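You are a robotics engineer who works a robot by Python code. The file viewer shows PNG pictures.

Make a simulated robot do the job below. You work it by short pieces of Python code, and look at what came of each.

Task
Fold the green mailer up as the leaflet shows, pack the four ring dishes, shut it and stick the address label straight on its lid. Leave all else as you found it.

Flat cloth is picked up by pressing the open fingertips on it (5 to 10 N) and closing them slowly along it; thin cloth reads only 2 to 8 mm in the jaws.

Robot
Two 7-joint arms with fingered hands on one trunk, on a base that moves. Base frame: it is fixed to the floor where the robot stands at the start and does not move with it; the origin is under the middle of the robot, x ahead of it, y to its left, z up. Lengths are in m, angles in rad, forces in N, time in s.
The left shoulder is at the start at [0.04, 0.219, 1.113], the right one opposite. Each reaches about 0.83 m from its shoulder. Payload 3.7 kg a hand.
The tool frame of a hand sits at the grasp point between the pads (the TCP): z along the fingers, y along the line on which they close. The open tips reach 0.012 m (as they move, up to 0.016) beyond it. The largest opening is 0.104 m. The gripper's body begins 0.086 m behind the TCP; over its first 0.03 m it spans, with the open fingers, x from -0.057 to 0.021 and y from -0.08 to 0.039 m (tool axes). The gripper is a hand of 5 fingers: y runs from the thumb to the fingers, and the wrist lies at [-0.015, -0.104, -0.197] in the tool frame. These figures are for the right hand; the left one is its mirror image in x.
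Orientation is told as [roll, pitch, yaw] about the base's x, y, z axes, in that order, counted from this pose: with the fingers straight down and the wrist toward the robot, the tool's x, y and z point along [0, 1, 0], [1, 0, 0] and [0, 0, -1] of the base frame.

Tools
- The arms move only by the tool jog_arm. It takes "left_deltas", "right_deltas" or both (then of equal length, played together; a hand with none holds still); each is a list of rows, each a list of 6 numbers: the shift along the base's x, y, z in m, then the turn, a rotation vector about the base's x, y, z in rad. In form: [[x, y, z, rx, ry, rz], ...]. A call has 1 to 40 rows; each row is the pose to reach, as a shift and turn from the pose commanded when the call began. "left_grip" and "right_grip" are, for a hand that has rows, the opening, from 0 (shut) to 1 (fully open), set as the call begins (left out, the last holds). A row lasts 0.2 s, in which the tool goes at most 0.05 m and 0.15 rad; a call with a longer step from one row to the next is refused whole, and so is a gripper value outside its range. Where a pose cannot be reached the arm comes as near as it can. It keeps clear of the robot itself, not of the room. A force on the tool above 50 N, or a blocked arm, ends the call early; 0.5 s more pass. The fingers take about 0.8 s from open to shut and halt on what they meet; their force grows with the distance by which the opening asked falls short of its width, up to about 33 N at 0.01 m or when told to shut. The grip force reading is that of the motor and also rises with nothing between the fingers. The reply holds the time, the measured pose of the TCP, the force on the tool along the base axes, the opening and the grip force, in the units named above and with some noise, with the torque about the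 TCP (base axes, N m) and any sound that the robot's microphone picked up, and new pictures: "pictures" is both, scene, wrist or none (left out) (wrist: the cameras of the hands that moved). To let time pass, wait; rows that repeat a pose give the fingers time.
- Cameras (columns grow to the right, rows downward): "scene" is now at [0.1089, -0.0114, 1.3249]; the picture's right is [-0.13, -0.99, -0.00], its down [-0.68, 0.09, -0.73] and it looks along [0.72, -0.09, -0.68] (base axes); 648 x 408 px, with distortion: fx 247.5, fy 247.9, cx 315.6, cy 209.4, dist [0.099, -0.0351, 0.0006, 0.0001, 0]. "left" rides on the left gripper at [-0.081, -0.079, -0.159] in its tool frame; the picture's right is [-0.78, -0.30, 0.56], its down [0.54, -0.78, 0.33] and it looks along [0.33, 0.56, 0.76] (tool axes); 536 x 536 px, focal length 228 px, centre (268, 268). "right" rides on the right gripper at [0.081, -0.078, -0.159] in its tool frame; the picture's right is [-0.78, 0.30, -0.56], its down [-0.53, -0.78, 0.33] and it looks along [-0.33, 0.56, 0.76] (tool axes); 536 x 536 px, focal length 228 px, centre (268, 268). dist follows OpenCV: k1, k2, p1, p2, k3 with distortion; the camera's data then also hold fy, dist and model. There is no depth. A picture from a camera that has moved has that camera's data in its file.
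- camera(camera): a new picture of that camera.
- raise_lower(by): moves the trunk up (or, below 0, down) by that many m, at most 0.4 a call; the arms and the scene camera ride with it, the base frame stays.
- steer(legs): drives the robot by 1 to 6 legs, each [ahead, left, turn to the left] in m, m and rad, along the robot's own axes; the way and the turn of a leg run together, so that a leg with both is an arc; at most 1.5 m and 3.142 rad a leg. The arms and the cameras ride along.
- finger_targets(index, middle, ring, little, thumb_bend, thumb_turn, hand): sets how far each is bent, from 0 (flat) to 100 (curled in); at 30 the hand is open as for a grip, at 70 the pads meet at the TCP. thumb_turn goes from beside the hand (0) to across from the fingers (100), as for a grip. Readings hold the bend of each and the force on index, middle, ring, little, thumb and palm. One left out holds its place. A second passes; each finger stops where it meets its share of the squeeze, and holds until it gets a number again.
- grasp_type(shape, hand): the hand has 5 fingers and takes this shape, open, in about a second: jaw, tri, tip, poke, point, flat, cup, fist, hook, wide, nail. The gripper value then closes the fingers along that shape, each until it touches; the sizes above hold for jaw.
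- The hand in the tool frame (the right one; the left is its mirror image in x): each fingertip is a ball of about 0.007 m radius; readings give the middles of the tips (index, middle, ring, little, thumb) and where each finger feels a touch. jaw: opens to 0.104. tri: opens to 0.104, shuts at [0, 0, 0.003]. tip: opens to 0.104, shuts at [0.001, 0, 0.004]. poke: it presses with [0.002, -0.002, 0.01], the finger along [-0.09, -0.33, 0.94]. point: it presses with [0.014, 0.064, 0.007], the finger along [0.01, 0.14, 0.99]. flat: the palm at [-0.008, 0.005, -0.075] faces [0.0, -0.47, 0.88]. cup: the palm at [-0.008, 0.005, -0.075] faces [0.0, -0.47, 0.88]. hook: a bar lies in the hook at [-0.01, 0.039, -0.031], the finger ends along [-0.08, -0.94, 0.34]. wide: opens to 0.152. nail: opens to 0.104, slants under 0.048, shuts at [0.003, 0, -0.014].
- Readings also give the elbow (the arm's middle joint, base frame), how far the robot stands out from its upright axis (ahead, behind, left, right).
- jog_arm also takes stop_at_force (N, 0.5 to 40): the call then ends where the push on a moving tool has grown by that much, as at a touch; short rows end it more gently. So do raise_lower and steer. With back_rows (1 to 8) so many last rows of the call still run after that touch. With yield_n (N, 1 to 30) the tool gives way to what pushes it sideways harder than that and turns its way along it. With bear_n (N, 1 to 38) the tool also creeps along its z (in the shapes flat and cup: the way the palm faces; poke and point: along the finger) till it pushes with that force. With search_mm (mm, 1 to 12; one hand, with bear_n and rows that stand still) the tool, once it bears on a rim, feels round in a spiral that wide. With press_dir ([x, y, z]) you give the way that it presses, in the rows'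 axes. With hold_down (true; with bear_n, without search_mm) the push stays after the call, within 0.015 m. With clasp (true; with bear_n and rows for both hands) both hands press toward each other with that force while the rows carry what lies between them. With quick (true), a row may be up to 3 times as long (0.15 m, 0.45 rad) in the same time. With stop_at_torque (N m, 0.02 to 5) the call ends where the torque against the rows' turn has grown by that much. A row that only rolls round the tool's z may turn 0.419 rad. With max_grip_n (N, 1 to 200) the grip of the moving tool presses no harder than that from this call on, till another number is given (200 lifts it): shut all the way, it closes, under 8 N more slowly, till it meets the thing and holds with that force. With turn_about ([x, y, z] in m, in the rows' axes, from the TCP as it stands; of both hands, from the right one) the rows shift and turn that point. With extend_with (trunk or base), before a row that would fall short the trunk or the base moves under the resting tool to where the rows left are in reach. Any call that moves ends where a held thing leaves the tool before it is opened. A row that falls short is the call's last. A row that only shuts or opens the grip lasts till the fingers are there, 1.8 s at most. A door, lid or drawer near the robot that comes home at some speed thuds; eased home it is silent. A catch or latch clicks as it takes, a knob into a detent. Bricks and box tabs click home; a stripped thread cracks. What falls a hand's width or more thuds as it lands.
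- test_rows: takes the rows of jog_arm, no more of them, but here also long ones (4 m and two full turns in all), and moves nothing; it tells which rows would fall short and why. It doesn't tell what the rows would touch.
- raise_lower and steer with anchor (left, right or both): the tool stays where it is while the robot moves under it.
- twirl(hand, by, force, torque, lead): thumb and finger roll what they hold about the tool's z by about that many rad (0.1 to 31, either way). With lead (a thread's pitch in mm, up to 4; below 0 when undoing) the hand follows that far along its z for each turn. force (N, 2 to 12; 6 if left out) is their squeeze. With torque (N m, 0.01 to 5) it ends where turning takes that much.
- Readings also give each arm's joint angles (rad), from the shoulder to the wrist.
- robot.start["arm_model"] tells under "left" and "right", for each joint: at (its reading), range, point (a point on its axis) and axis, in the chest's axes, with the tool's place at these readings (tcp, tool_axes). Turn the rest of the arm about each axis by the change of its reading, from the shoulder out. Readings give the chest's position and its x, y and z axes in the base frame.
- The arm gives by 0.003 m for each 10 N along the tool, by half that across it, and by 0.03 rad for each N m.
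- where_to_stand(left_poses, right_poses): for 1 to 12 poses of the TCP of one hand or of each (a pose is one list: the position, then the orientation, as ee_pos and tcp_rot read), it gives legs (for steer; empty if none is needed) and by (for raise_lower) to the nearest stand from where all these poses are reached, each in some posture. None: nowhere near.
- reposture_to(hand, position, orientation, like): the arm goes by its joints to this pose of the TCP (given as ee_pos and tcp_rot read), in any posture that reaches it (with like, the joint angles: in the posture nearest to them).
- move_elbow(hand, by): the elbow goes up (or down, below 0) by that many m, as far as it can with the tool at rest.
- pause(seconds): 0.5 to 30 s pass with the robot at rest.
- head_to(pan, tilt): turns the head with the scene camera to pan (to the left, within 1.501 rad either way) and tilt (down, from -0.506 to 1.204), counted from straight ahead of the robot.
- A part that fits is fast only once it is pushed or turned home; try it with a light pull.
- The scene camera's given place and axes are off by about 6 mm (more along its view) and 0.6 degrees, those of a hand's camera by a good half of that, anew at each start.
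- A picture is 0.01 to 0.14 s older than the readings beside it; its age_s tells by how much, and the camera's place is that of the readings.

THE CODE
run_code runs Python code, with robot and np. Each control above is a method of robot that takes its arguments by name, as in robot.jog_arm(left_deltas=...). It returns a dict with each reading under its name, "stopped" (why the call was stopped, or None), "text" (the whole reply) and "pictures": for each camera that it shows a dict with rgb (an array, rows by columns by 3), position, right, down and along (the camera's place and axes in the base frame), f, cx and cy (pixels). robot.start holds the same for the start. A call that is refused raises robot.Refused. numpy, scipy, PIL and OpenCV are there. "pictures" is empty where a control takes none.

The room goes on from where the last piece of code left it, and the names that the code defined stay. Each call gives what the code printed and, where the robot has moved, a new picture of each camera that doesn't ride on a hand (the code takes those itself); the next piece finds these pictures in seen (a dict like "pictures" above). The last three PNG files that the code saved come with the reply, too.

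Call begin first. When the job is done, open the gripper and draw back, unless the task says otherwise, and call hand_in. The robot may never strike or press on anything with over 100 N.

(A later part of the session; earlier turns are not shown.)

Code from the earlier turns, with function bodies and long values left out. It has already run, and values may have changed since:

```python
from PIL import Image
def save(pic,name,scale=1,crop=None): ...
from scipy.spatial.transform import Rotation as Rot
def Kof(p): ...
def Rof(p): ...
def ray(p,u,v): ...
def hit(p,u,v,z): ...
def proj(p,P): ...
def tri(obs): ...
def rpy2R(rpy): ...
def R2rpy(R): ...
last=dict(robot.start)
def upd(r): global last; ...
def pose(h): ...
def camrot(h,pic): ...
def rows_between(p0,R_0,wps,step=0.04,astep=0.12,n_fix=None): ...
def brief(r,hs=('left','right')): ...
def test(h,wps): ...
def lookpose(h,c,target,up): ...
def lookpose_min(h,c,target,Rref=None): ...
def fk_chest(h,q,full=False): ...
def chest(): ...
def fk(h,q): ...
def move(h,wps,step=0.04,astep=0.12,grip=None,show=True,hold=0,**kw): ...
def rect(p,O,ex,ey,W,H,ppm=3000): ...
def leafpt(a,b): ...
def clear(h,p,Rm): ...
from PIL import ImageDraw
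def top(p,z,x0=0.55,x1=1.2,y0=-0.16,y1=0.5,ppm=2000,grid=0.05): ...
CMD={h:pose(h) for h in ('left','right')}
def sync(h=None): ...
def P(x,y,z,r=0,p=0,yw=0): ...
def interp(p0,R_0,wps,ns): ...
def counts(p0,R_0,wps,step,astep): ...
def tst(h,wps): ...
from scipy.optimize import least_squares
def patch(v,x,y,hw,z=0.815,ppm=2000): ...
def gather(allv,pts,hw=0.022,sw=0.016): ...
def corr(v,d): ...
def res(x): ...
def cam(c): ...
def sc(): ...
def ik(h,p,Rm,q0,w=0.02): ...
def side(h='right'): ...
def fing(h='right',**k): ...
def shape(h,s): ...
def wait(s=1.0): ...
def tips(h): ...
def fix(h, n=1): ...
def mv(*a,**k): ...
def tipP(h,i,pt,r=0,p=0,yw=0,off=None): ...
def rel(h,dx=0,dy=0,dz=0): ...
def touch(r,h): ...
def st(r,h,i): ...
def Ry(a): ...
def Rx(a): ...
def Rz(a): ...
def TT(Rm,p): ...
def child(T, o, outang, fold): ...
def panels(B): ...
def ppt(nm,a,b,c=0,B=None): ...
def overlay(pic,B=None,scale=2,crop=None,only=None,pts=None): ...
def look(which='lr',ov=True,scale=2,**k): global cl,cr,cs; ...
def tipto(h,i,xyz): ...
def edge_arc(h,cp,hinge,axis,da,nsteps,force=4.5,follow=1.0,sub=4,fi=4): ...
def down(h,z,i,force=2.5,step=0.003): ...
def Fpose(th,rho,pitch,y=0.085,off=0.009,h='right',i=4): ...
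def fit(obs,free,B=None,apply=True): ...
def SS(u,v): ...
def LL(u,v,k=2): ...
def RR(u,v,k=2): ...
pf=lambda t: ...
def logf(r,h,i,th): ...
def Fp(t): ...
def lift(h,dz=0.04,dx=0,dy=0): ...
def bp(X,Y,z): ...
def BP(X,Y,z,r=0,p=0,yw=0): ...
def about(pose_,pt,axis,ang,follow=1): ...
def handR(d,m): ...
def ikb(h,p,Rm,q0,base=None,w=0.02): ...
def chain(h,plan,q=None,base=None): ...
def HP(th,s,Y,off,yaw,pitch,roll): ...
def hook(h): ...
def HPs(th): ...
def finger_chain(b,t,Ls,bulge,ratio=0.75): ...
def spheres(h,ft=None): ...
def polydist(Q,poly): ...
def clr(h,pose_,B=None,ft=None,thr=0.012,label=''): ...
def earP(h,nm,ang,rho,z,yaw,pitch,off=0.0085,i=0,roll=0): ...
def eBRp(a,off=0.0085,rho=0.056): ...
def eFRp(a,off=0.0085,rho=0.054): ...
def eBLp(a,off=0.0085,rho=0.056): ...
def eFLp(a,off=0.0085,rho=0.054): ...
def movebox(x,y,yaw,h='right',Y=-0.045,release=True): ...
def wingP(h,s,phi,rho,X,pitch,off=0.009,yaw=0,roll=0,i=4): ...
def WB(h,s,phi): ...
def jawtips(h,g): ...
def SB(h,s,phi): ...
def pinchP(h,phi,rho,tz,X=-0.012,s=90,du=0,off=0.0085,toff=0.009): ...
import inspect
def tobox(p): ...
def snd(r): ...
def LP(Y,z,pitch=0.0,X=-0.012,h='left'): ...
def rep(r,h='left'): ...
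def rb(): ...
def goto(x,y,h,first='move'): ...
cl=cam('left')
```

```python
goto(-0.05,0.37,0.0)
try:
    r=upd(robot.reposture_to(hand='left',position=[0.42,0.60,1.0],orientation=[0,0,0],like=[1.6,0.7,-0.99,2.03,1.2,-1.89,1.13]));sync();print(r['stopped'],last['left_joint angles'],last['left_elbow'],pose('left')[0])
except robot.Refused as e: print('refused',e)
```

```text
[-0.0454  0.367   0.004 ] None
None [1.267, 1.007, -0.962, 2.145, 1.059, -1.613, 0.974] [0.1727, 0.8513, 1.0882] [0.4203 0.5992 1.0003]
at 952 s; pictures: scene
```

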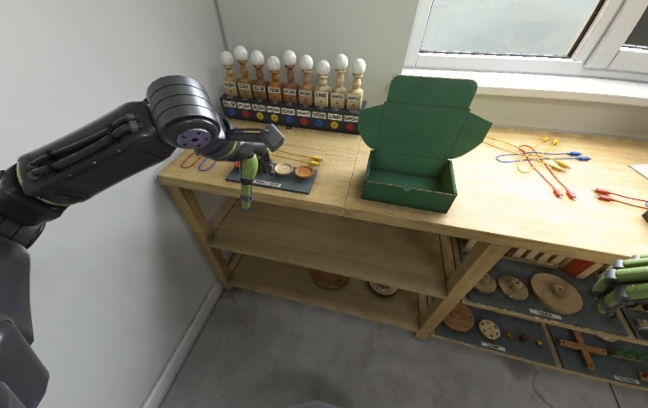

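```python
goto(0.16,0.37,0.0)
def go(h,wps,**k):
    wps=[wps] if isinstance(wps,tuple) else wps
    rows=rows_between(*CMD[h],wps,step=0.05,astep=0.15)
    t=robot.test_rows(**{h+'_deltas':rows})['text'].split('\n')[0]
    if not t.startswith('every row'): raise RuntimeError(t)
    return mv(**{h:wps},**k)
go('left',P(0.70,0.80,0.93),step=0.025,hold=2);d1=cam('left')
go('left',P(0.72,0.72,0.92),step=0.025,hold=2);d2=cam('left')
cs=cam('scene')
save(d1,'a.png',scale=2);save(d2,'b.png',scale=2)
```

```text
[0.1637 0.3688 0.006 ] None
t=959.9 stopped=None
 left p=[0.6988 0.7989 0.9304] rpy=[ 0.     0.    -0.001] F=[-0.1 -0.5 -0.1] w=0.0980
t=962.1 stopped=None
 left p=[0.7186 0.7198 0.9201] rpy=[ 0.     0.    -0.001] F=[-0.7  0.2  0.3] w=0.0980
at 963 s; pictures: scene, a.png, b.png
```

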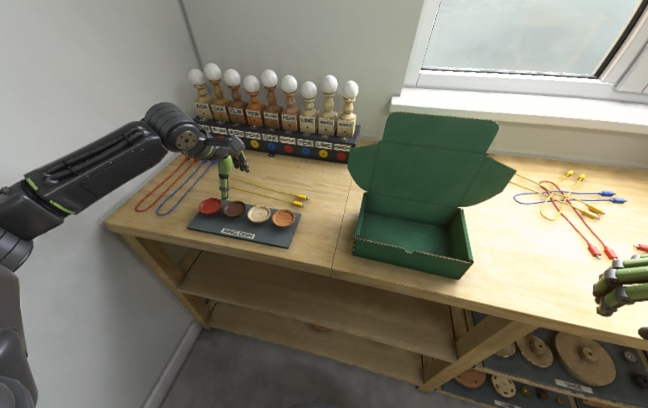

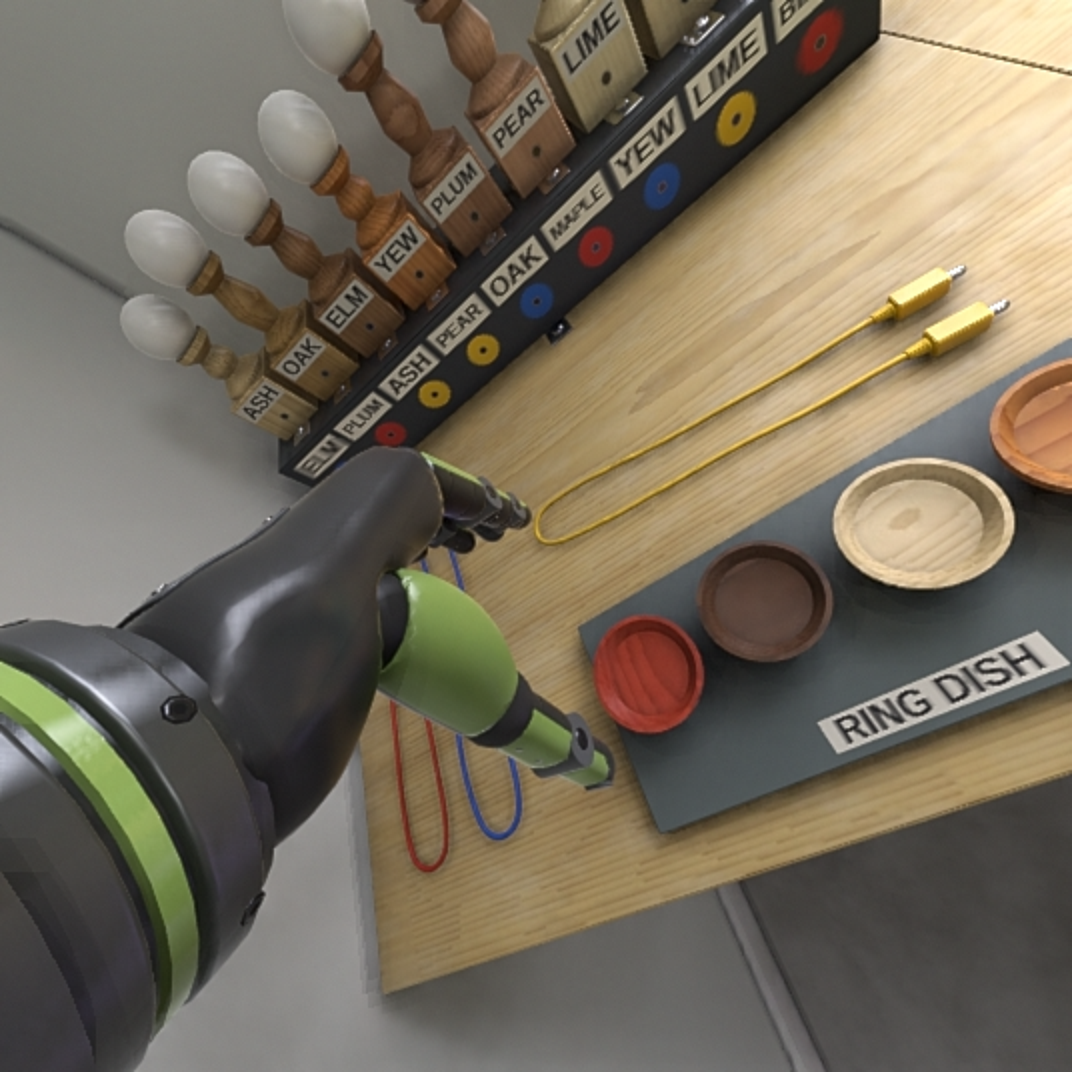

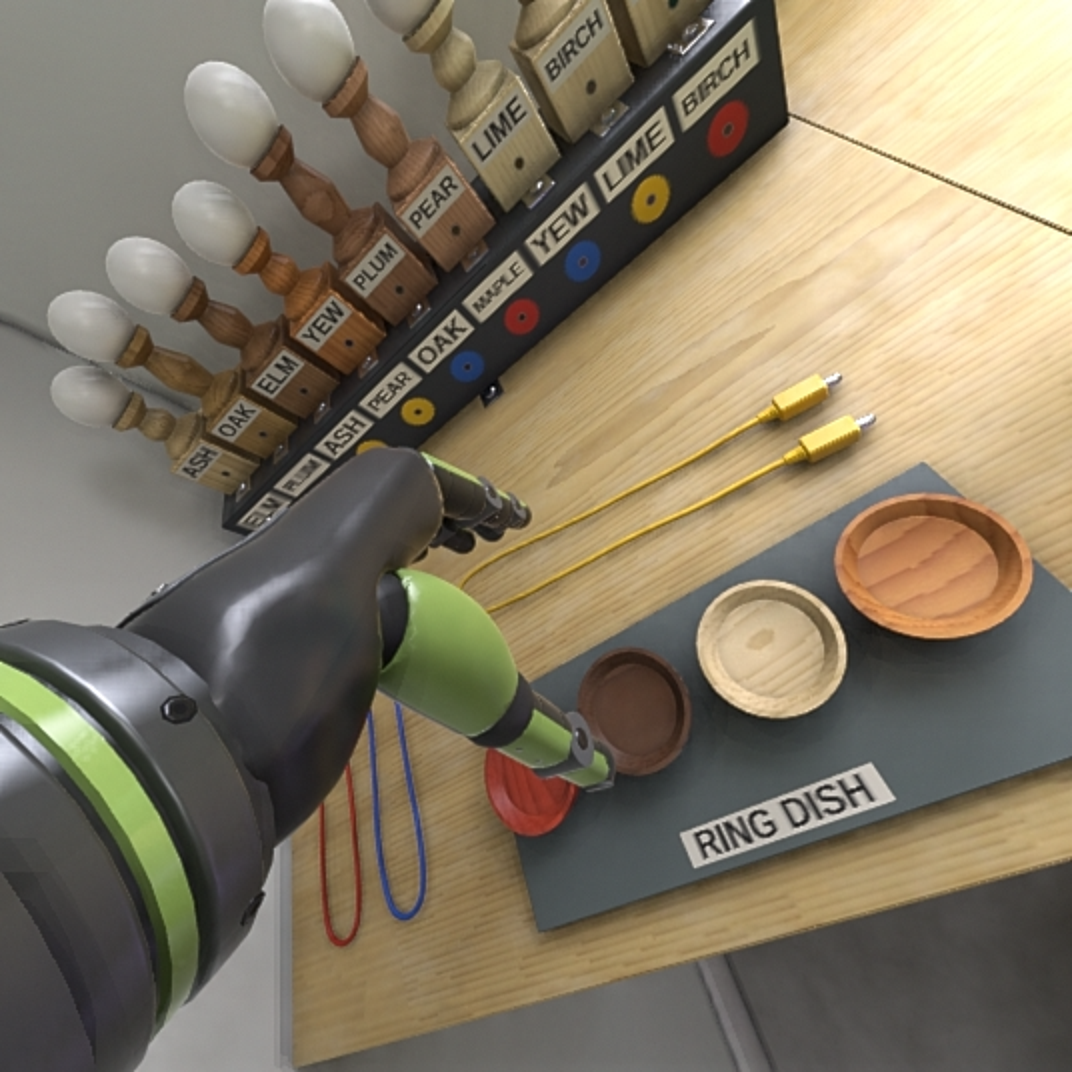

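```python
obs=[(d1,3,(594,705,615,735)),(d1,2,(697,833,540,662)),(d1,1,(833,1015,457,590)),(d2,2,(577,692,647,776)),(d2,1,(696,847,580,719)),(d2,0,(835,1033,493,640))]
th=np.linspace(0,2*np.pi,180)
def circ(x,y,z,r): return np.stack([x+r*np.cos(th),y+r*np.sin(th),np.full_like(th,z)],1)
def f(v):
    o=[]
    for p,i,b in obs:
        q=proj(p,circ(v[2*i],v[2*i+1],v[8],v[9]));o+=[q[:,0].min()-b[0]/2+0.5,q[:,0].max()-b[1]/2+0.5,q[:,1].min()-b[2]/2+0.5,q[:,1].max()-b[3]/2+0.5]
    return np.array(o)
s=least_squares(f,[0.7,0.58,0.7,0.65,0.7,0.73,0.7,0.8,0.845,0.033],x_scale=0.001);print(np.round(s.x,4),np.round(s.fun,1))
DISH=s.x[:8].reshape(4,2);DZ,DR=s.x[8:]
print(tri([(d1,666/2,833/2),(d2,540/2,932/2)]),tri([(d1,819/2,722/2),(d2,681/2,833/2)]),tri([(d1,385/2,992/2),(d2,295/2,1065/2)]))
im=Image.fromarray(cs['rgb']).crop((170,180,320,260)).resize((1200,640),Image.BICUBIC);dd=ImageDraw.Draw(im)
for x,y in DISH:
    for u,v in proj(cs,circ(x,y,DZ,DR))[::4]: dd.point(((u+0.5-170)*8,(v+0.5-180)*8),fill=(0,255,255))
im.save('a.png')
# low side view
go('left',P(0.53,0.70,0.90,0,-0.9,0),step=0.025,hold=2);d3=cam('left');save(d3,'b.png',scale=2)
```

```text
[0.6843 0.5837 0.6828 0.6532 0.6845 0.7251 0.6785 0.7944 0.8486 0.0306] [ 0.2 -0.1  0.2 -0.2  0.   0.8  0.1  0.5  0.1  0.3  0.9 -0.  -0.4 -0.6 -0.5 -0.3 -0.  -0.2 -0.2 -0.6 -0.5  0.3  0.2 -0.2]
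(array([0.6085, 0.8258, 0.8296]), [0.0002, 0.0002]) (array([0.6274, 0.7344, 0.8251]), [0.0003, 0.0003]) (array([0.5794, 1.0666, 0.8107]), [0.0, 0.0])
t=968.3 stopped=None
 left p=[0.5281 0.6998 0.9009] rpy=[-0.001 -0.902 -0.003] F=[ 0.4 -0.2 -0.6] w=0.0980
at 969 s; pictures: scene, a.png, b.png
```

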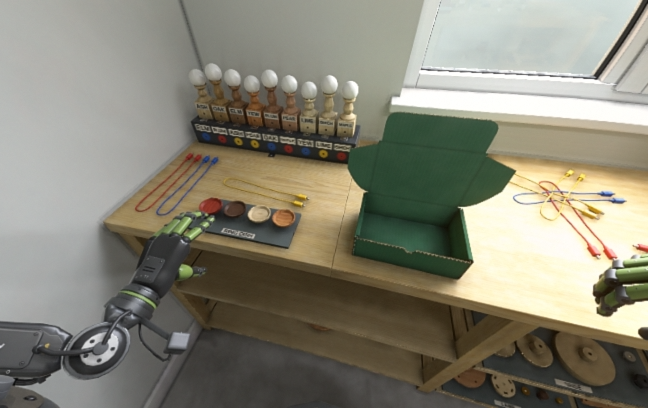

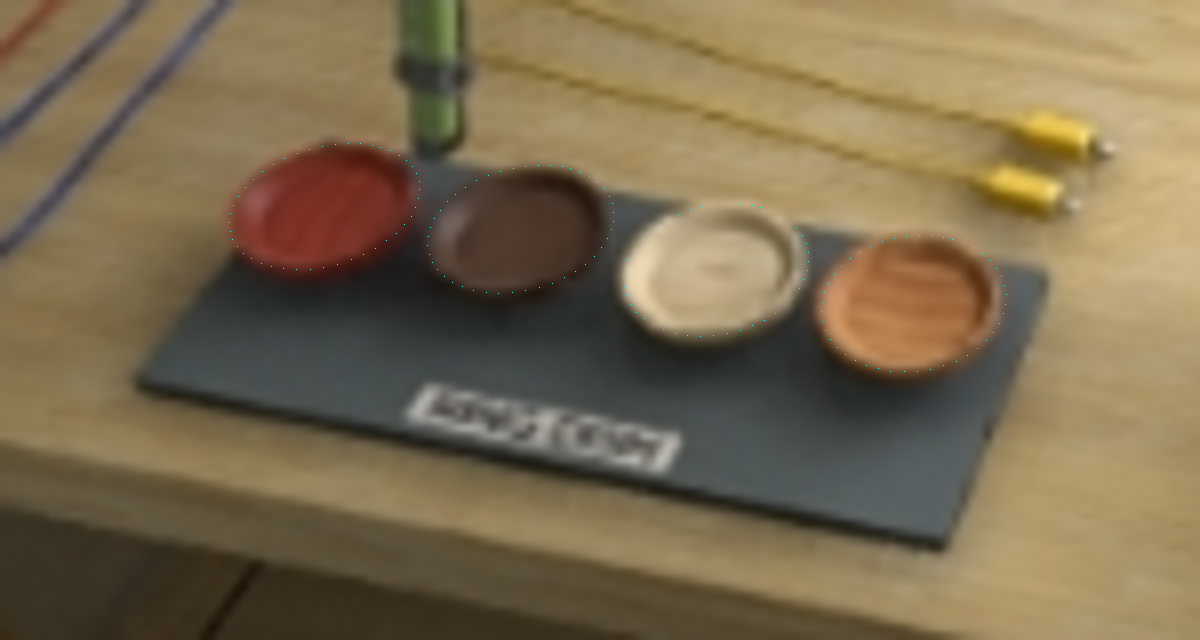

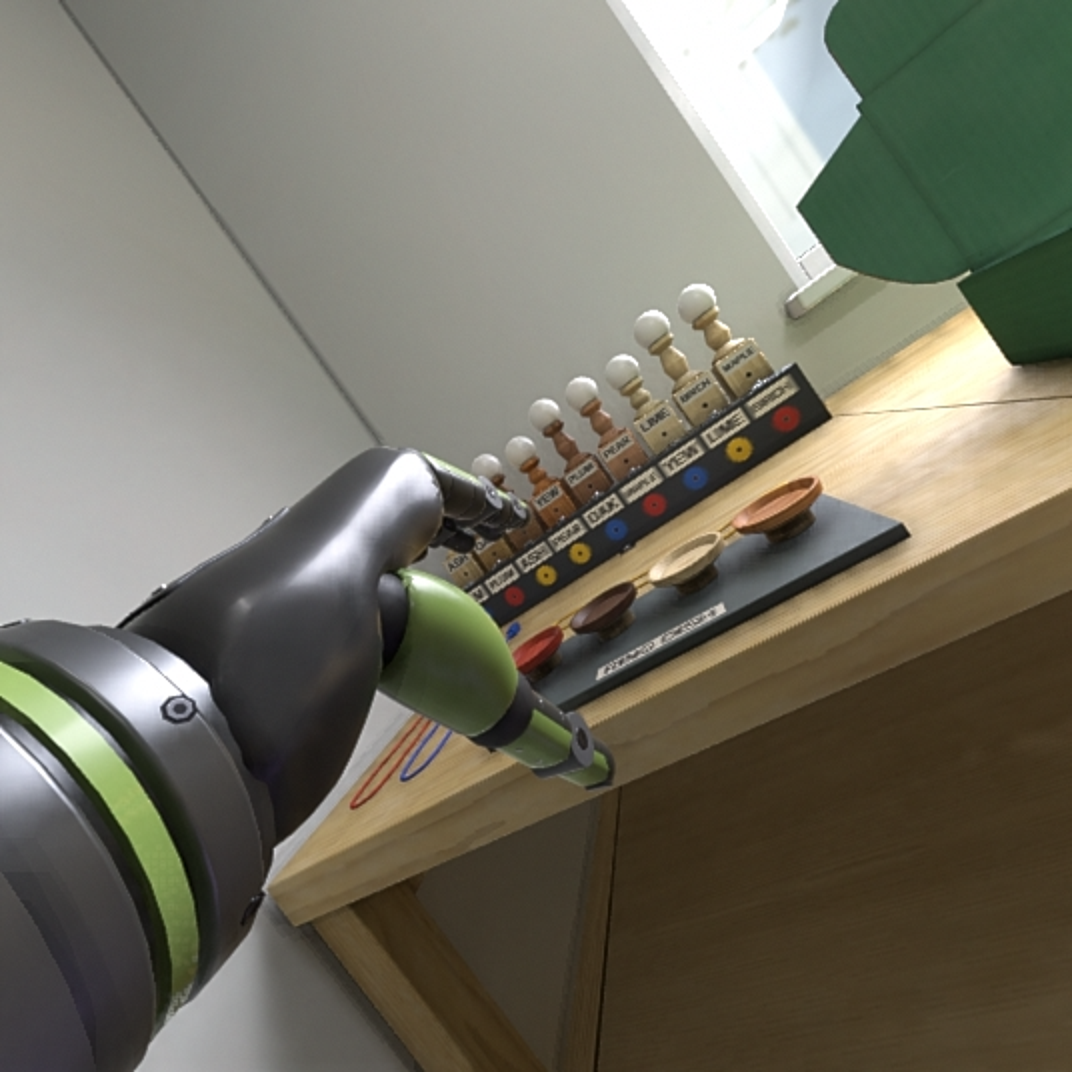

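```python
im=Image.fromarray(d3['rgb']).crop((315,225,425,305)).resize((1320,960),Image.BICUBIC);dd=ImageDraw.Draw(im)
for x,y in DISH[:2]:
    for z,r_ in ((DZ,DR),(0.826,0.018)):
        for u,v in proj(d3,circ(x,y,z,r_))[::4]: dd.ellipse([(u+0.5-315)*12-1,(v+0.5-225)*12-1,(u+0.5-315)*12+1,(v+0.5-225)*12+1],fill=(0,255,255))
im.save('a.png')
nm,C,r_=spheres('left',jawtips('left',0.6))
for n in sorted(set(nm)):
    i=[k for k,m in enumerate(nm) if m==n];print(n,np.round(C[i[0]],3),np.round(C[i[-1]],3),np.round(r_[i[0]],4))
```

```text
cam [-0.02  -0.085 -0.165] [-0.085 -0.084 -0.168] 0.012
idx1 [-0.008  0.029 -0.079] [-0.007  0.048 -0.04 ] 0.0105
idx2 [-0.007  0.048 -0.04 ] [-0.006  0.046 -0.014] 0.0085
idx3 [-0.006  0.046 -0.014] [-0.006  0.038  0.004] 0.0075
lit1 [ 0.046  0.017 -0.089] [ 0.044  0.027 -0.053] 0.0105
lit2 [ 0.044  0.027 -0.053] [ 0.043  0.033 -0.031] 0.0085
lit3 [ 0.043  0.033 -0.031] [ 0.042  0.038 -0.015] 0.0075
mid1 [ 0.011  0.032 -0.081] [ 0.011  0.055 -0.041] 0.0105
mid2 [ 0.011  0.055 -0.041] [ 0.011  0.051 -0.013] 0.0085
mid3 [ 0.011  0.051 -0.013] [0.011 0.038 0.004] 0.0075
palm [-0.008  0.029 -0.079] [ 0.032 -0.045 -0.128] 0.013
ring1 [ 0.029  0.027 -0.084] [ 0.028  0.048 -0.045] 0.0105
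ring2 [ 0.028  0.048 -0.045] [ 0.028  0.047 -0.019] 0.0085
ring3 [ 0.028  0.047 -0.019] [ 0.028  0.039 -0.   ] 0.0075
th1 [-0.008 -0.028 -0.1  ] [-0.004 -0.045 -0.056] 0.016
th2 [-0.004 -0.045 -0.056] [-0.002 -0.048 -0.022] 0.0095
th3 [-0.002 -0.048 -0.022] [-0.    -0.039  0.003] 0.0085
wrist [ 0.015 -0.062 -0.142] [ 0.015 -0.104 -0.197] 0.03
at 969 s; pictures: a.png
```

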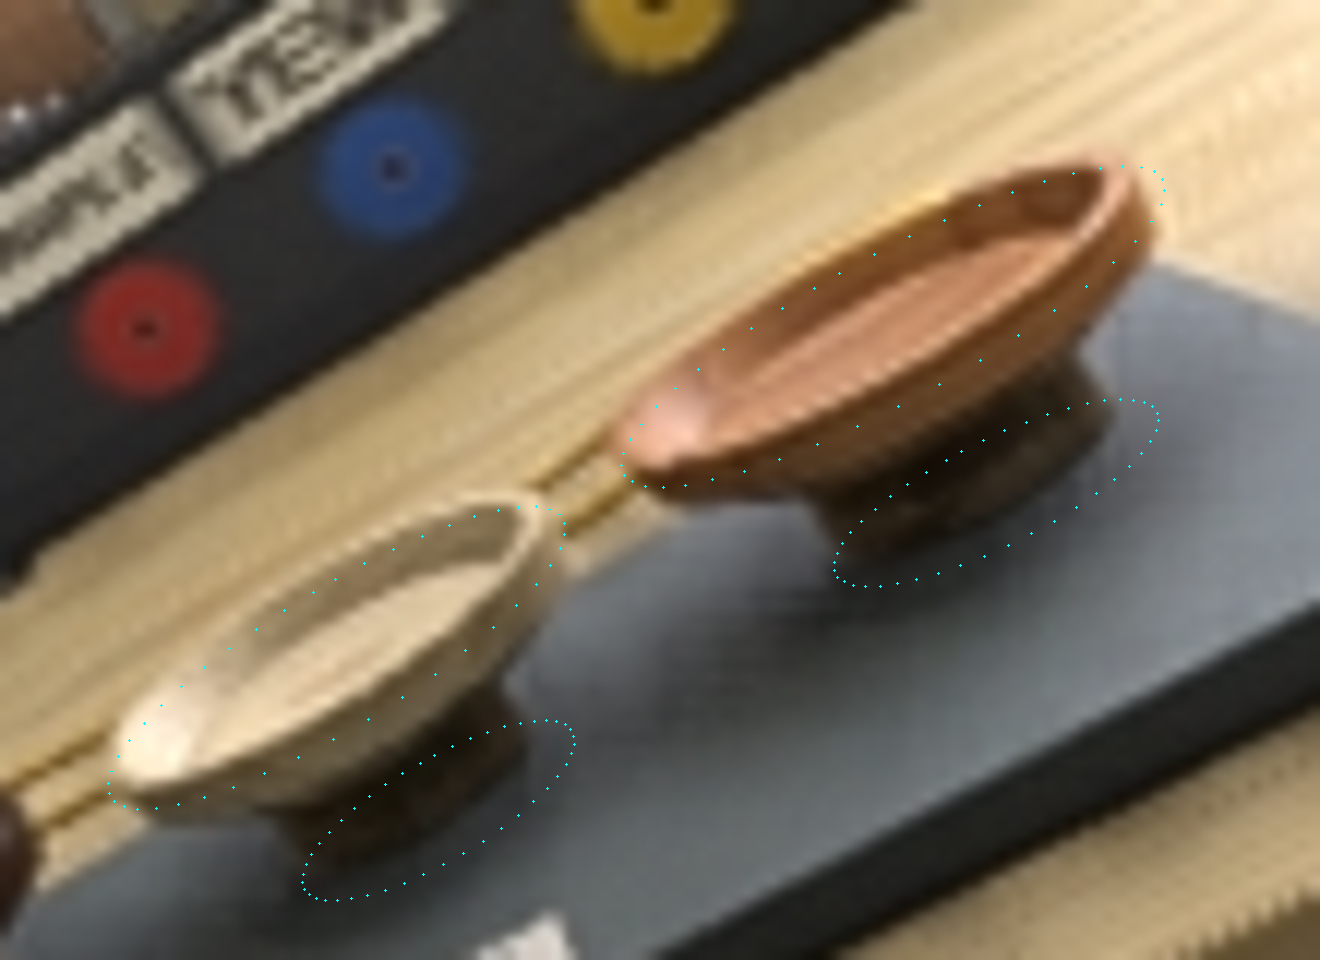

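```python
def tritips(h,g):
    y=0.0075+0.052*g;sg=1 if h=='right' else -1
    return [[0.0077*sg,y,0.003],[-0.0077*sg,y,0.004],[-0.025*sg,-0.007,-0.05],[-0.036*sg,-0.010,-0.0555],[0,-y,0.002]]
nm,C,r_=spheres('left',tritips('left',0.70))
ZT=0.8228+0.0185
def handclr(X,Y,yaw,prev):
    W=C@rpy2R([0,0,yaw]).T+np.array([X,Y,ZT]);up_=np.maximum(0,W[:,2]-0.8965)
    d=[0.076-W[:,0]-r_]
    for gap in (W[:,0]+0.0757,0.1083-W[:,1],W[:,1]+0.1083):
        d.append(np.where(gap>0,np.hypot(gap,up_),np.where(up_>0,up_,gap))-r_)
    for x,y in prev:
        rad=np.maximum(0,np.hypot(W[:,0]-x,W[:,1]-y)-0.031);d.append(np.hypot(rad,np.maximum(0,W[:,2]-0.845))-r_)
    return np.min(d)
def score(v):
    v=v.reshape(4,3);o=[]
    for i,(X,Y,yaw) in enumerate(v):
        o+=[handclr(X,Y,yaw,v[:i,:2]),X-0.031+0.0757-0.008,0.076-X-0.031,0.1083-abs(Y)-0.031-0.006]
        o+=[np.hypot(X-x,Y-y)-0.062 for x,y in v[:i,:2]]
    return np.array(o)
from scipy.optimize import minimize
rng=np.random.default_rng(0);res=[]
import time;t0=time.time()
while time.time()-t0<40:
    v0=np.stack([rng.uniform(-.03,.03,4),rng.uniform(-.06,.06,4),rng.uniform(-1.7,0.5,4)],1).ravel();sc_=np.tile([0.01,0.01,0.2],4)
    s=minimize(lambda u:-u[-1],np.r_[v0/sc_,-2],method='SLSQP',constraints={'type':'ineq','fun':lambda u:score(u[:-1]*sc_)*100-u[-1]},bounds=[(-5,5),(-8,8),(-1.9/0.2,0.8/0.2)]*4+[(-5,5)],options={'maxiter':40})
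    res.append((score(s.x[:-1]*sc_).min(),s.x[:-1]*sc_))
res.sort(key=lambda a:-a[0]);print(len(res))
for a,v in res[:6]: print(round(a,4),np.round(v.reshape(4,3),3).tolist())
```

```text
782
0.0035 [[0.014, 0.064, -0.698], [-0.033, 0.018, -1.06], [0.023, -0.015, 0.8], [-0.015, -0.068, -0.438]]
0.0035 [[-0.033, 0.018, -1.119], [0.014, 0.064, -0.698], [0.023, -0.015, 0.8], [-0.015, -0.068, -0.438]]
0.0027 [[0.016, -0.057, -0.753], [-0.014, 0.065, -0.696], [0.024, 0.012, 0.8], [-0.034, -0.016, -1.529]]
0.0025 [[0.009, -0.069, -0.436], [0.024, 0.007, 0.8], [-0.034, -0.021, -1.72], [-0.012, 0.06, -0.124]]
0.0023 [[0.024, 0.007, 0.8], [-0.011, 0.061, -0.135], [0.017, -0.058, -0.743], [-0.034, -0.018, -1.499]]
0.0022 [[-0.034, 0.053, -1.056], [0.015, 0.011, -1.563], [-0.034, -0.03, -1.061], [0.017, -0.069, 0.464]]
at 969 s; pictures: none, as the robot has not moved
```

```python
nm,C,r_=spheres('left',tritips('left',0.67))
def opt(prev,n,bounds,T=6):
    def score(v):
        v=v.reshape(n,3);o=[]
        for i,(X,Y,yaw) in enumerate(v):
            pv=list(prev)+[tuple(a) for a in v[:i,:2]]
            o+=[handclr(X,Y,yaw,pv),X-0.031+0.0757-0.005,0.076-X-0.031,0.1083-abs(Y)-0.031-0.004]
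            o+=[np.hypot(X-x,Y-y)-0.062+0.002 for x,y in pv]
        return np.array(o)
    res=[];t0=time.time();sc_=np.tile([0.01,0.01,0.2],n);bd=np.array(bounds*n if len(bounds)==3 else bounds)/sc_[:,None]
    while time.time()-t0<T:
        u0=rng.uniform(bd[:,0],bd[:,1])
        s=minimize(lambda u:-u[-1],np.r_[u0,-2],method='SLSQP',constraints={'type':'ineq','fun':lambda u:score(u[:-1]*sc_)*100-u[-1]},bounds=list(map(tuple,bd))+[(-5,5)],options={'maxiter':40})
        res.append((score(s.x[:-1]*sc_).min(),s.x[:-1]*sc_))
    res.sort(key=lambda a:-a[0])
    for a,v in res[:2]: print(round(a,4),np.round(v.reshape(n,3),3).tolist())
b=[(-0.04,0.04),(-0.07,0.07),(-1.8,0.3)]
opt([],1,[(-0.04,0.04),(0.035,0.07),(-1.8,0.3)],2)
opt([(0.04,0.04)],1,[(-0.04,0.04),(-0.07,-0.035),(-1.8,0.3)],2)
opt([(0.04,0.04),(0.04,-0.04)],2,b)
opt([(0.04,0.06),(0.04,-0.02)],2,b)
opt([(0.04,0.02),(0.04,-0.06)],2,b)
opt([(0.04,0.04),(0.04,-0.04),(-0.03,-0.068)],1,b,2)
opt([(0.04,0.04),(0.04,-0.04),(-0.03,0.068)],1,b,2)
```

```text
0.0241 [[-0.008, 0.035, -0.939]]
0.0241 [[-0.008, 0.035, -0.939]]
0.0231 [[-0.005, -0.035, -0.812]]
0.0231 [[-0.005, -0.035, -0.812]]
0.0099 [[-0.03, 0.044, -1.135], [-0.03, -0.041, -1.129]]
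0.0099 [[-0.03, 0.043, -1.134], [-0.03, -0.041, -1.129]]
0.0102 [[-0.027, 0.04, -1.302], [-0.027, -0.042, -1.054]]
0.0102 [[-0.027, 0.04, -1.302], [-0.027, -0.042, -1.054]]
0.0097 [[-0.026, 0.042, -1.241], [-0.03, -0.041, -1.139]]
0.0097 [[-0.026, 0.042, -1.241], [-0.03, -0.041, -1.139]]
0.0105 [[-0.029, 0.026, -1.224]]
0.0105 [[-0.029, 0.026, -1.224]]
0.0111 [[-0.029, -0.021, -1.199]]
0.0111 [[-0.029, -0.021, -1.199]]
at 969 s; pictures: none, as the robot has not moved
```

```python
go('left',P(DISH[0][0],DISH[0][1],0.93),step=0.025)
shape('left','tri');r=mv(left=CMD['left'],lg=0.78,hold=6,show=False);fix('left')
print(np.round(last['left_fingertips'],4))
r=mv(left=P(DISH[0][0],DISH[0][1],0.875),step=0.012,hold=2)
cl=cam('left');im=Image.fromarray(cl['rgb']).resize((1072,1072),Image.BICUBIC);dd=ImageDraw.Draw(im)
for x,y in DISH:
    for u,v in proj(cl,circ(x,y,0.8505,DR))[::3]: dd.point(((u+0.5)*2,(v+0.5)*2),fill=(0,255,255))
im.save('a.png')
```

```text
t=973.5 stopped=None
 left p=[0.6853 0.5835 0.9292] rpy=[-0.002  0.004  0.002] F=[0.  0.9 0.6] w=0.0980
left tri [[-0.009, 0.0583, 0.0026], [0.009, 0.0587, 0.0032], [0.0252, -0.0069, -0.0494], [0.0371, -0.0094, -0.0557], [0.0, -0.0605, 0.0015]] [31.0, 30.0, 92.0, 93.0, 34.0, 97.0]
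[[-0.0087  0.0467  0.0036]
 [ 0.0091  0.048   0.0045]
 [ 0.0251 -0.0071 -0.0549]
 [ 0.0365 -0.0081 -0.0614]
 [-0.0008 -0.0485  0.0025]]
t=980.1 stopped=None
 left p=[0.6811 0.5856 0.8762] rpy=[ 0.002 -0.006  0.003] F=[-0.3 -0.6 -0.6] w=0.0814
at 980 s; pictures: scene, a.png
```

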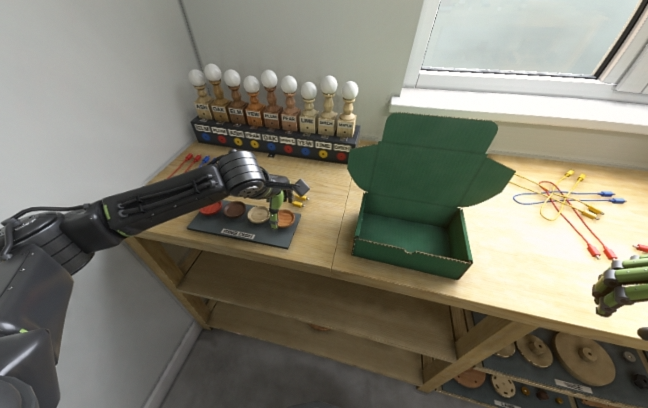

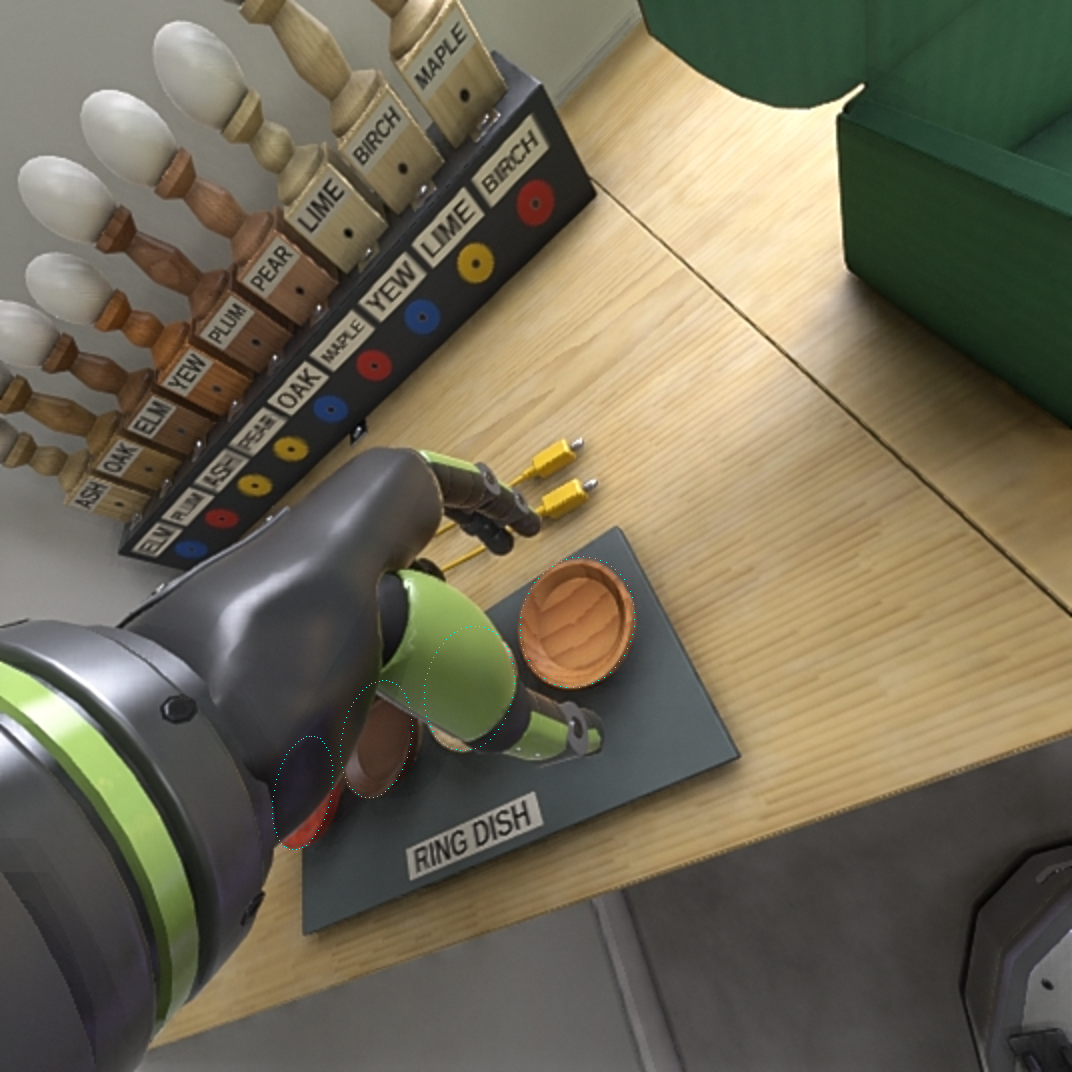

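```python
def corr(h,tgt=None):
    tgt=tgt or CMD[h]
    r=wait(0.5);p,Rm=pose(h);e=tgt[0]-p
    if np.linalg.norm(e)>0.0012:
        CMD[h]=(p,Rm);mv(**{h:tgt},hold=1,show=False)
    return np.round(tgt[0]-pose(h)[0],4)
def pick(i):
    g=P(DISH[i][0],DISH[i][1],0.8495)
    r=mv(left=g,step=0.006,hold=1,show=False,stop_at_force=4)
    if r['stopped']: print(r['stopped']);return False
    print('err',corr('left',g))
    r=mv(left=g,lg=0.45,max_grip_n=6,hold=7,show=False);print(r['left_gripper_width'],r['left_finger forces'],r['left_touch'])
    r=mv(left=P(DISH[i][0],DISH[i][1],0.88),step=0.006,hold=3,show=False);print(r['left_gripper_width'],r['left_finger forces'],r['left_mean force'],r['stopped'])
    return True
pick(0)
look('l',ov=False)
```

```text
err [-0.0018  0.0003 -0.0001]
0.0522 [2.4, 3.0, 0.0, 0.0, 5.4, 0.0] [[-0.0077, 0.027, 0.0029], [0.0073, 0.0271, 0.0024], None, None, [-0.0012, -0.0293, 0.0024]]
0.0522 [2.5, 3.1, 0.0, 0.0, 5.4, 0.0] [-0.12, -0.1, -0.44] None
Traceback (most recent call last):
  File "code122", line 16, in <module>
    look('l',ov=False)
    ~~~~^^^^^^^^^^^^^^
  File "code28", line 52, in look
    if 'l' in which: cl=cam('left');save(overlay(cl,scale=scale,only=None if ov else [],**k),'l1.png')
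                        ~~~^^^^^^^^
  File "code18", line 3, in cam
    r=robot.camera(camera=c); return corr(r['pictures'][c],CAL[c])
                                     ~~~~^^^^^^^^^^^^^^^^^^^^^^^^^
  File "code122", line 2, in corr
    tgt=tgt or CMD[h]
        ^^^^^^^^^^^^^
ValueError: The truth value of an array with more than one element is ambiguous. Use a.any() or a.all()
at 987 s; pictures: scene
```

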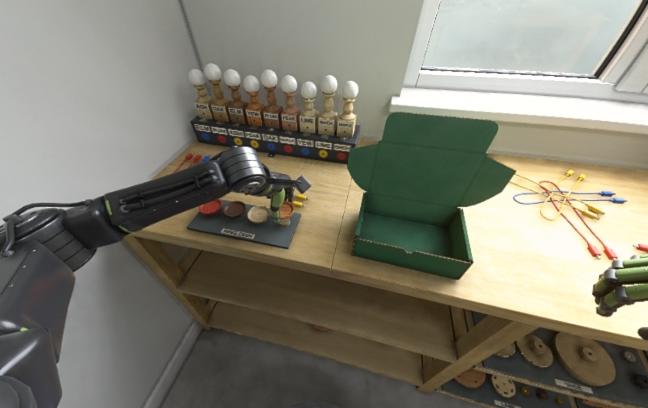

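```python
settle=corr
def corr(v,d):
    w=dict(v);Rc=Rof(v);R2=Rc@Rot.from_rotvec(d[3:6]).as_matrix()
    w['position']=np.array(v['position'])+Rc@d[:3];w['right'],w['down'],w['along']=R2.T;return w
def pick(i):
    g=P(DISH[i][0],DISH[i][1],0.8495)
    r=mv(left=g,step=0.006,hold=1,show=False,stop_at_force=4)
    if r['stopped']: print(r['stopped']);return False
    print('err',settle('left',g))
    r=mv(left=g,lg=0.45,max_grip_n=6,hold=7,show=False);print(r['left_gripper_width'],r['left_finger forces'],r['left_touch'])
    r=mv(left=P(DISH[i][0],DISH[i][1],0.88),step=0.006,hold=3,show=False);print(r['left_gripper_width'],r['left_finger forces'],r['left_mean force'],r['stopped'])
    return r['left_gripper_width']>0.05
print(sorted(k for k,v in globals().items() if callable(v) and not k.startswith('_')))
def inhand(name='a.png'):
    global cl
    cl=cam('left');im=Image.fromarray(cl['rgb']).crop((200,220,380,400)).resize((900,900),Image.BICUBIC);dd=ImageDraw.Draw(im)
    p,Rm=pose('left')
    for u,v in proj(cl,circ(0,-0.001,-0.001,DR)@Rm.T+p)[::3]: dd.ellipse([(u+0.5-200)*5-1,(v+0.5-220)*5-1,(u+0.5-200)*5+1,(v+0.5-220)*5+1],fill=(0,255,255))
    im.save(name)
inhand()
print(np.round(last['left_fingertips'],4))
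```

```text
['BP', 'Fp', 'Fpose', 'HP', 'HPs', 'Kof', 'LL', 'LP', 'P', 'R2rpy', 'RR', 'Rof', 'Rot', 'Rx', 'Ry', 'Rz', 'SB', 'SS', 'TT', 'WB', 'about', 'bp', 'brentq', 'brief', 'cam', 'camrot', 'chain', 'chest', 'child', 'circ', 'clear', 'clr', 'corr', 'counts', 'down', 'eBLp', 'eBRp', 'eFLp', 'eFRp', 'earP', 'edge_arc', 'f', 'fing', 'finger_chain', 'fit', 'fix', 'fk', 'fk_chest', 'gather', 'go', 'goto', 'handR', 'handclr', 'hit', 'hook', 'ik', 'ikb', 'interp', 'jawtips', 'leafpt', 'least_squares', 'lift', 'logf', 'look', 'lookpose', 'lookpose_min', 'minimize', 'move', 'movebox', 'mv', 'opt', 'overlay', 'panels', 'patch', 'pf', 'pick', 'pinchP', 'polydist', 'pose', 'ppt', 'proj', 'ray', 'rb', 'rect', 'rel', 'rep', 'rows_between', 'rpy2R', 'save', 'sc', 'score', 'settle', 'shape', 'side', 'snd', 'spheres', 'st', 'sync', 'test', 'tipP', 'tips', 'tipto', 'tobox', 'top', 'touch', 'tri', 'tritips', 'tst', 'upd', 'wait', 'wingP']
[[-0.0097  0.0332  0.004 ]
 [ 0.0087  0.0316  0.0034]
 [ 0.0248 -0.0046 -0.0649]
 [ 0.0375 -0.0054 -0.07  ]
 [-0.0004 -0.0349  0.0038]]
at 987 s; pictures: a.png
```

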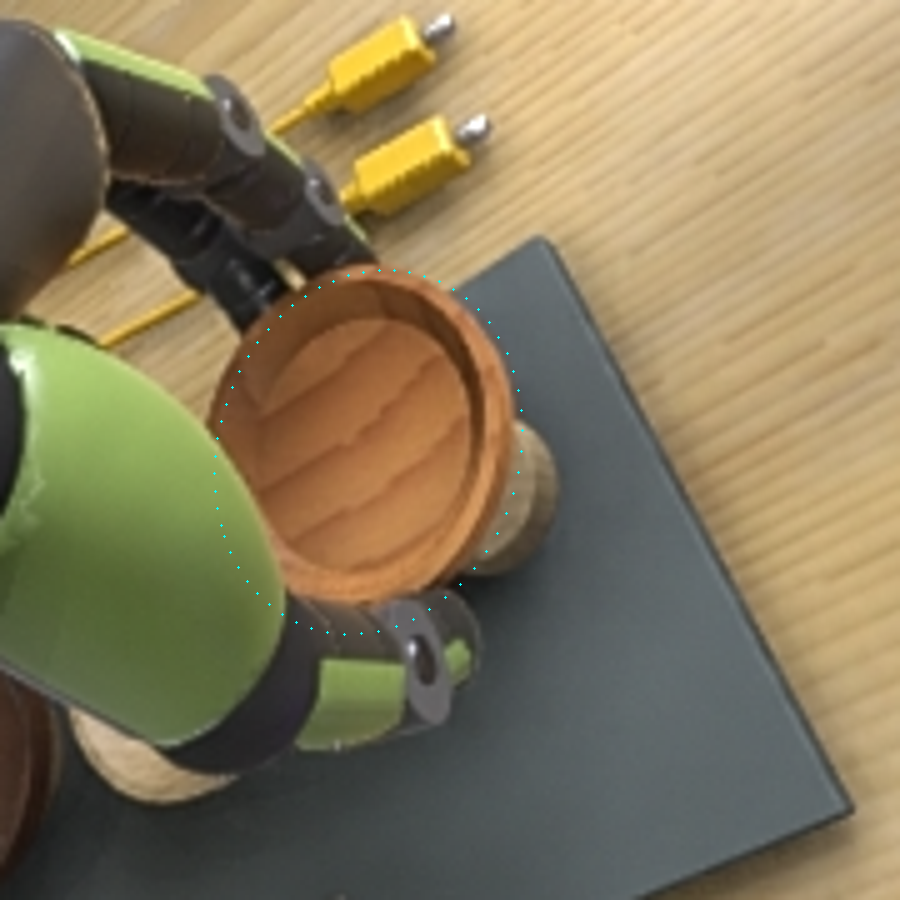

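```python
r=mv(left=P(0.66,0.62,0.90),step=0.01,hold=2,show=False);print(r['left_gripper_width'],r['left_finger forces'])
cl=cam('left');save(cl,'a.png',scale=5,crop=(220,200,440,400))
cs=cam('scene');save(cs,'b.png',scale=9,crop=(220,160,340,250))
# right camera for a side view
```

```text
0.0522 [2.5, 3.1, 0.0, 0.1, 5.3, 0.0]
at 989 s; pictures: scene, a.png, b.png
```

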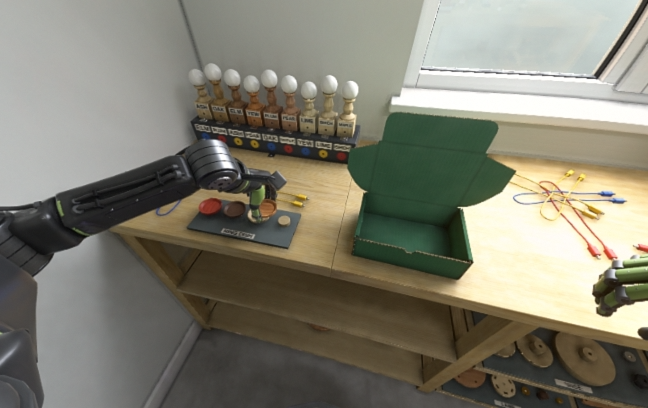

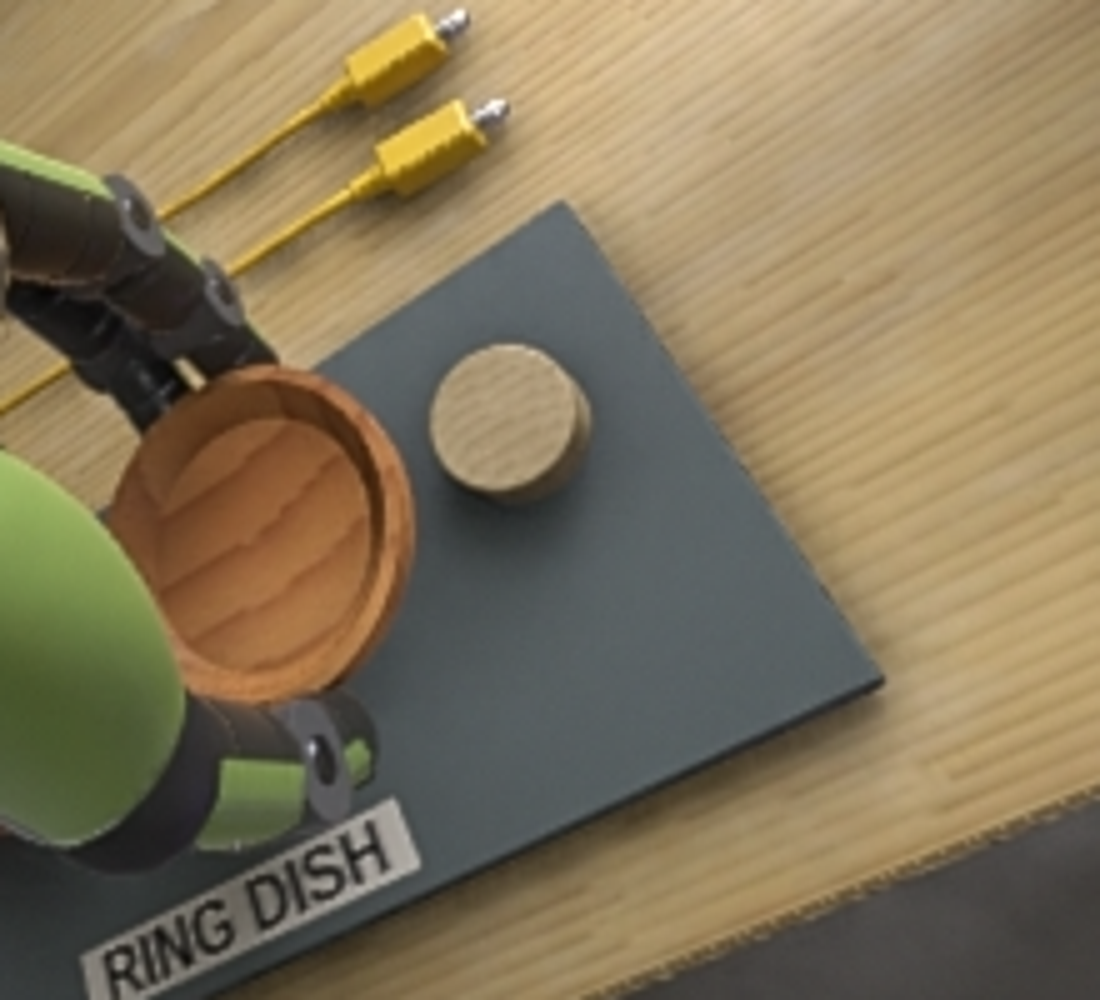

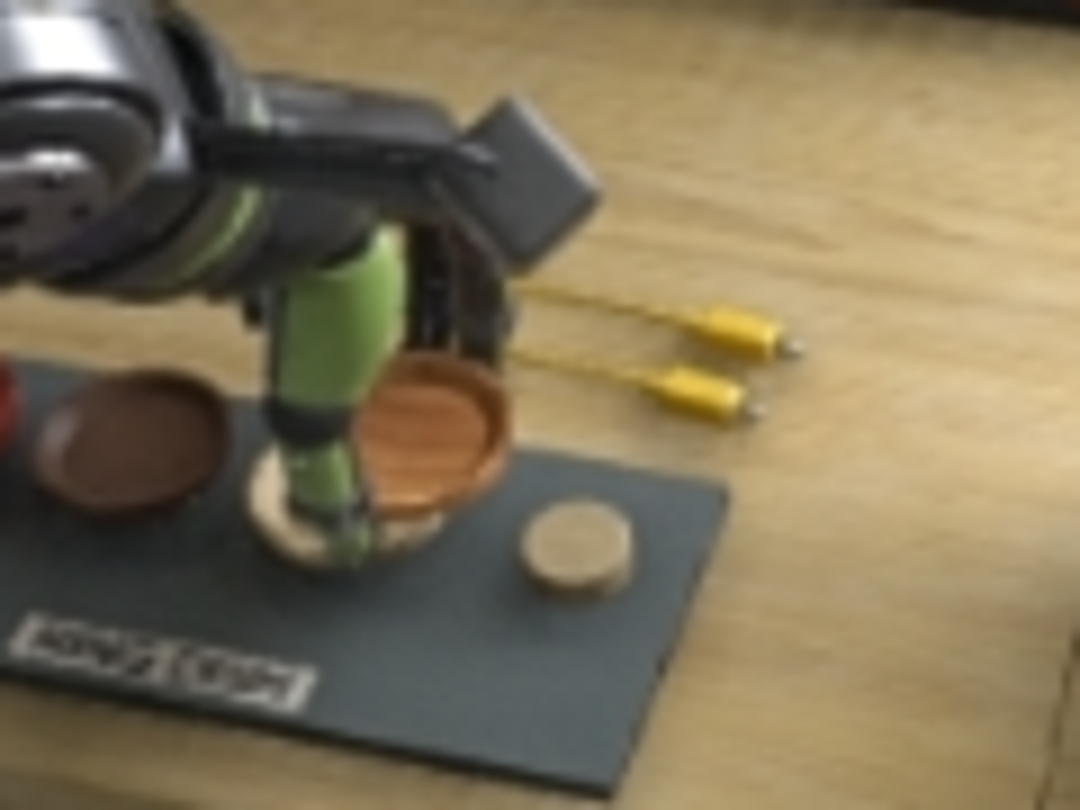

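```python
def tritips(h,g):
    y=0.0075+0.052*g;sg=1 if h=='right' else -1
    return [[0.009*sg,y,0.003],[-0.009*sg,y,0.004],[-0.025*sg,-0.007,-0.055],[-0.0365*sg,-0.008,-0.0615],[0,-y,0.002]]
nm,C,r_=spheres('left',tritips('left',0.66));ZT=0.833
def handclr(X,Y,yaw,prev):
    W=C@rpy2R([0,0,yaw]).T+np.array([X,Y,ZT]);up_=np.maximum(0,W[:,2]-0.8965)
    d=[0.076-W[:,0]-r_]
    for gap in (W[:,0]+0.0757,0.1083-W[:,1],W[:,1]+0.1083):
        d.append(np.where(gap>0,np.hypot(gap,up_),np.where(up_>0,up_,gap))-r_)
    for x,y in prev:
        rad=np.maximum(0,np.hypot(W[:,0]-x,W[:,1]-y)-0.031);d.append(np.hypot(rad,np.maximum(0,W[:,2]-0.835))-r_)
    return np.min(d)
opt([(0.04,0.04),(0.04,-0.04)],2,b,3)
for X in (0.0,0.008,0.014):
    print(X,[(yw,round(handclr(X,0.04,yw,[]),3),round(handclr(X,-0.04,yw,[(0.04,0.04)]),3)) for yw in (-0.6,-0.9,-1.1,-1.3,-1.57)])
pl=(0.006,0.04,-1.1)
way=[P(0.66,0.58,0.95),P(0.66,0.42,0.955,0,0,-0.6),BP(pl[0]-0.005,pl[1],0.95,0,0,pl[2])]
r=go('left',way,step=0.02,astep=0.08,hold=1);print(r['left_finger forces'])
look('ls')
```

```text
0.0099 [[-0.03, 0.043, -1.182], [-0.03, -0.041, -1.13]]
0.0099 [[-0.03, 0.044, -1.127], [-0.03, -0.041, -1.13]]
0.0 [(-0.6, np.float64(0.015), np.float64(0.015)), (-0.9, np.float64(0.016), np.float64(0.015)), (-1.1, np.float64(0.014), np.float64(0.011)), (-1.3, np.float64(0.011), np.float64(0.008)), (-1.57, np.float64(0.008), np.float64(0.003))]
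0.008 [(-0.6, np.float64(0.007), np.float64(0.007)), (-0.9, np.float64(0.008), np.float64(0.008)), (-1.1, np.float64(0.006), np.float64(0.006)), (-1.3, np.float64(0.006), np.float64(0.006)), (-1.57, np.float64(0.008), np.float64(0.003))]
0.014 [(-0.6, np.float64(0.001), np.float64(0.001)), (-0.9, np.float64(0.002), np.float64(0.002)), (-1.1, np.float64(0.0), np.float64(0.0)), (-1.3, np.float64(0.0), np.float64(0.0)), (-1.57, np.float64(0.002), np.float64(0.002))]
t=993.2 stopped=None
 left p=[0.7072 0.311  0.9502] rpy=[ 0.001  0.001 -1.108] F=[ 0.7  0.5 -0.5] w=0.0522
[2.5, 3.0, 0.1, 0.0, 5.3, 0.1]
at 993 s; pictures: scene, l1.png, s1.png
```

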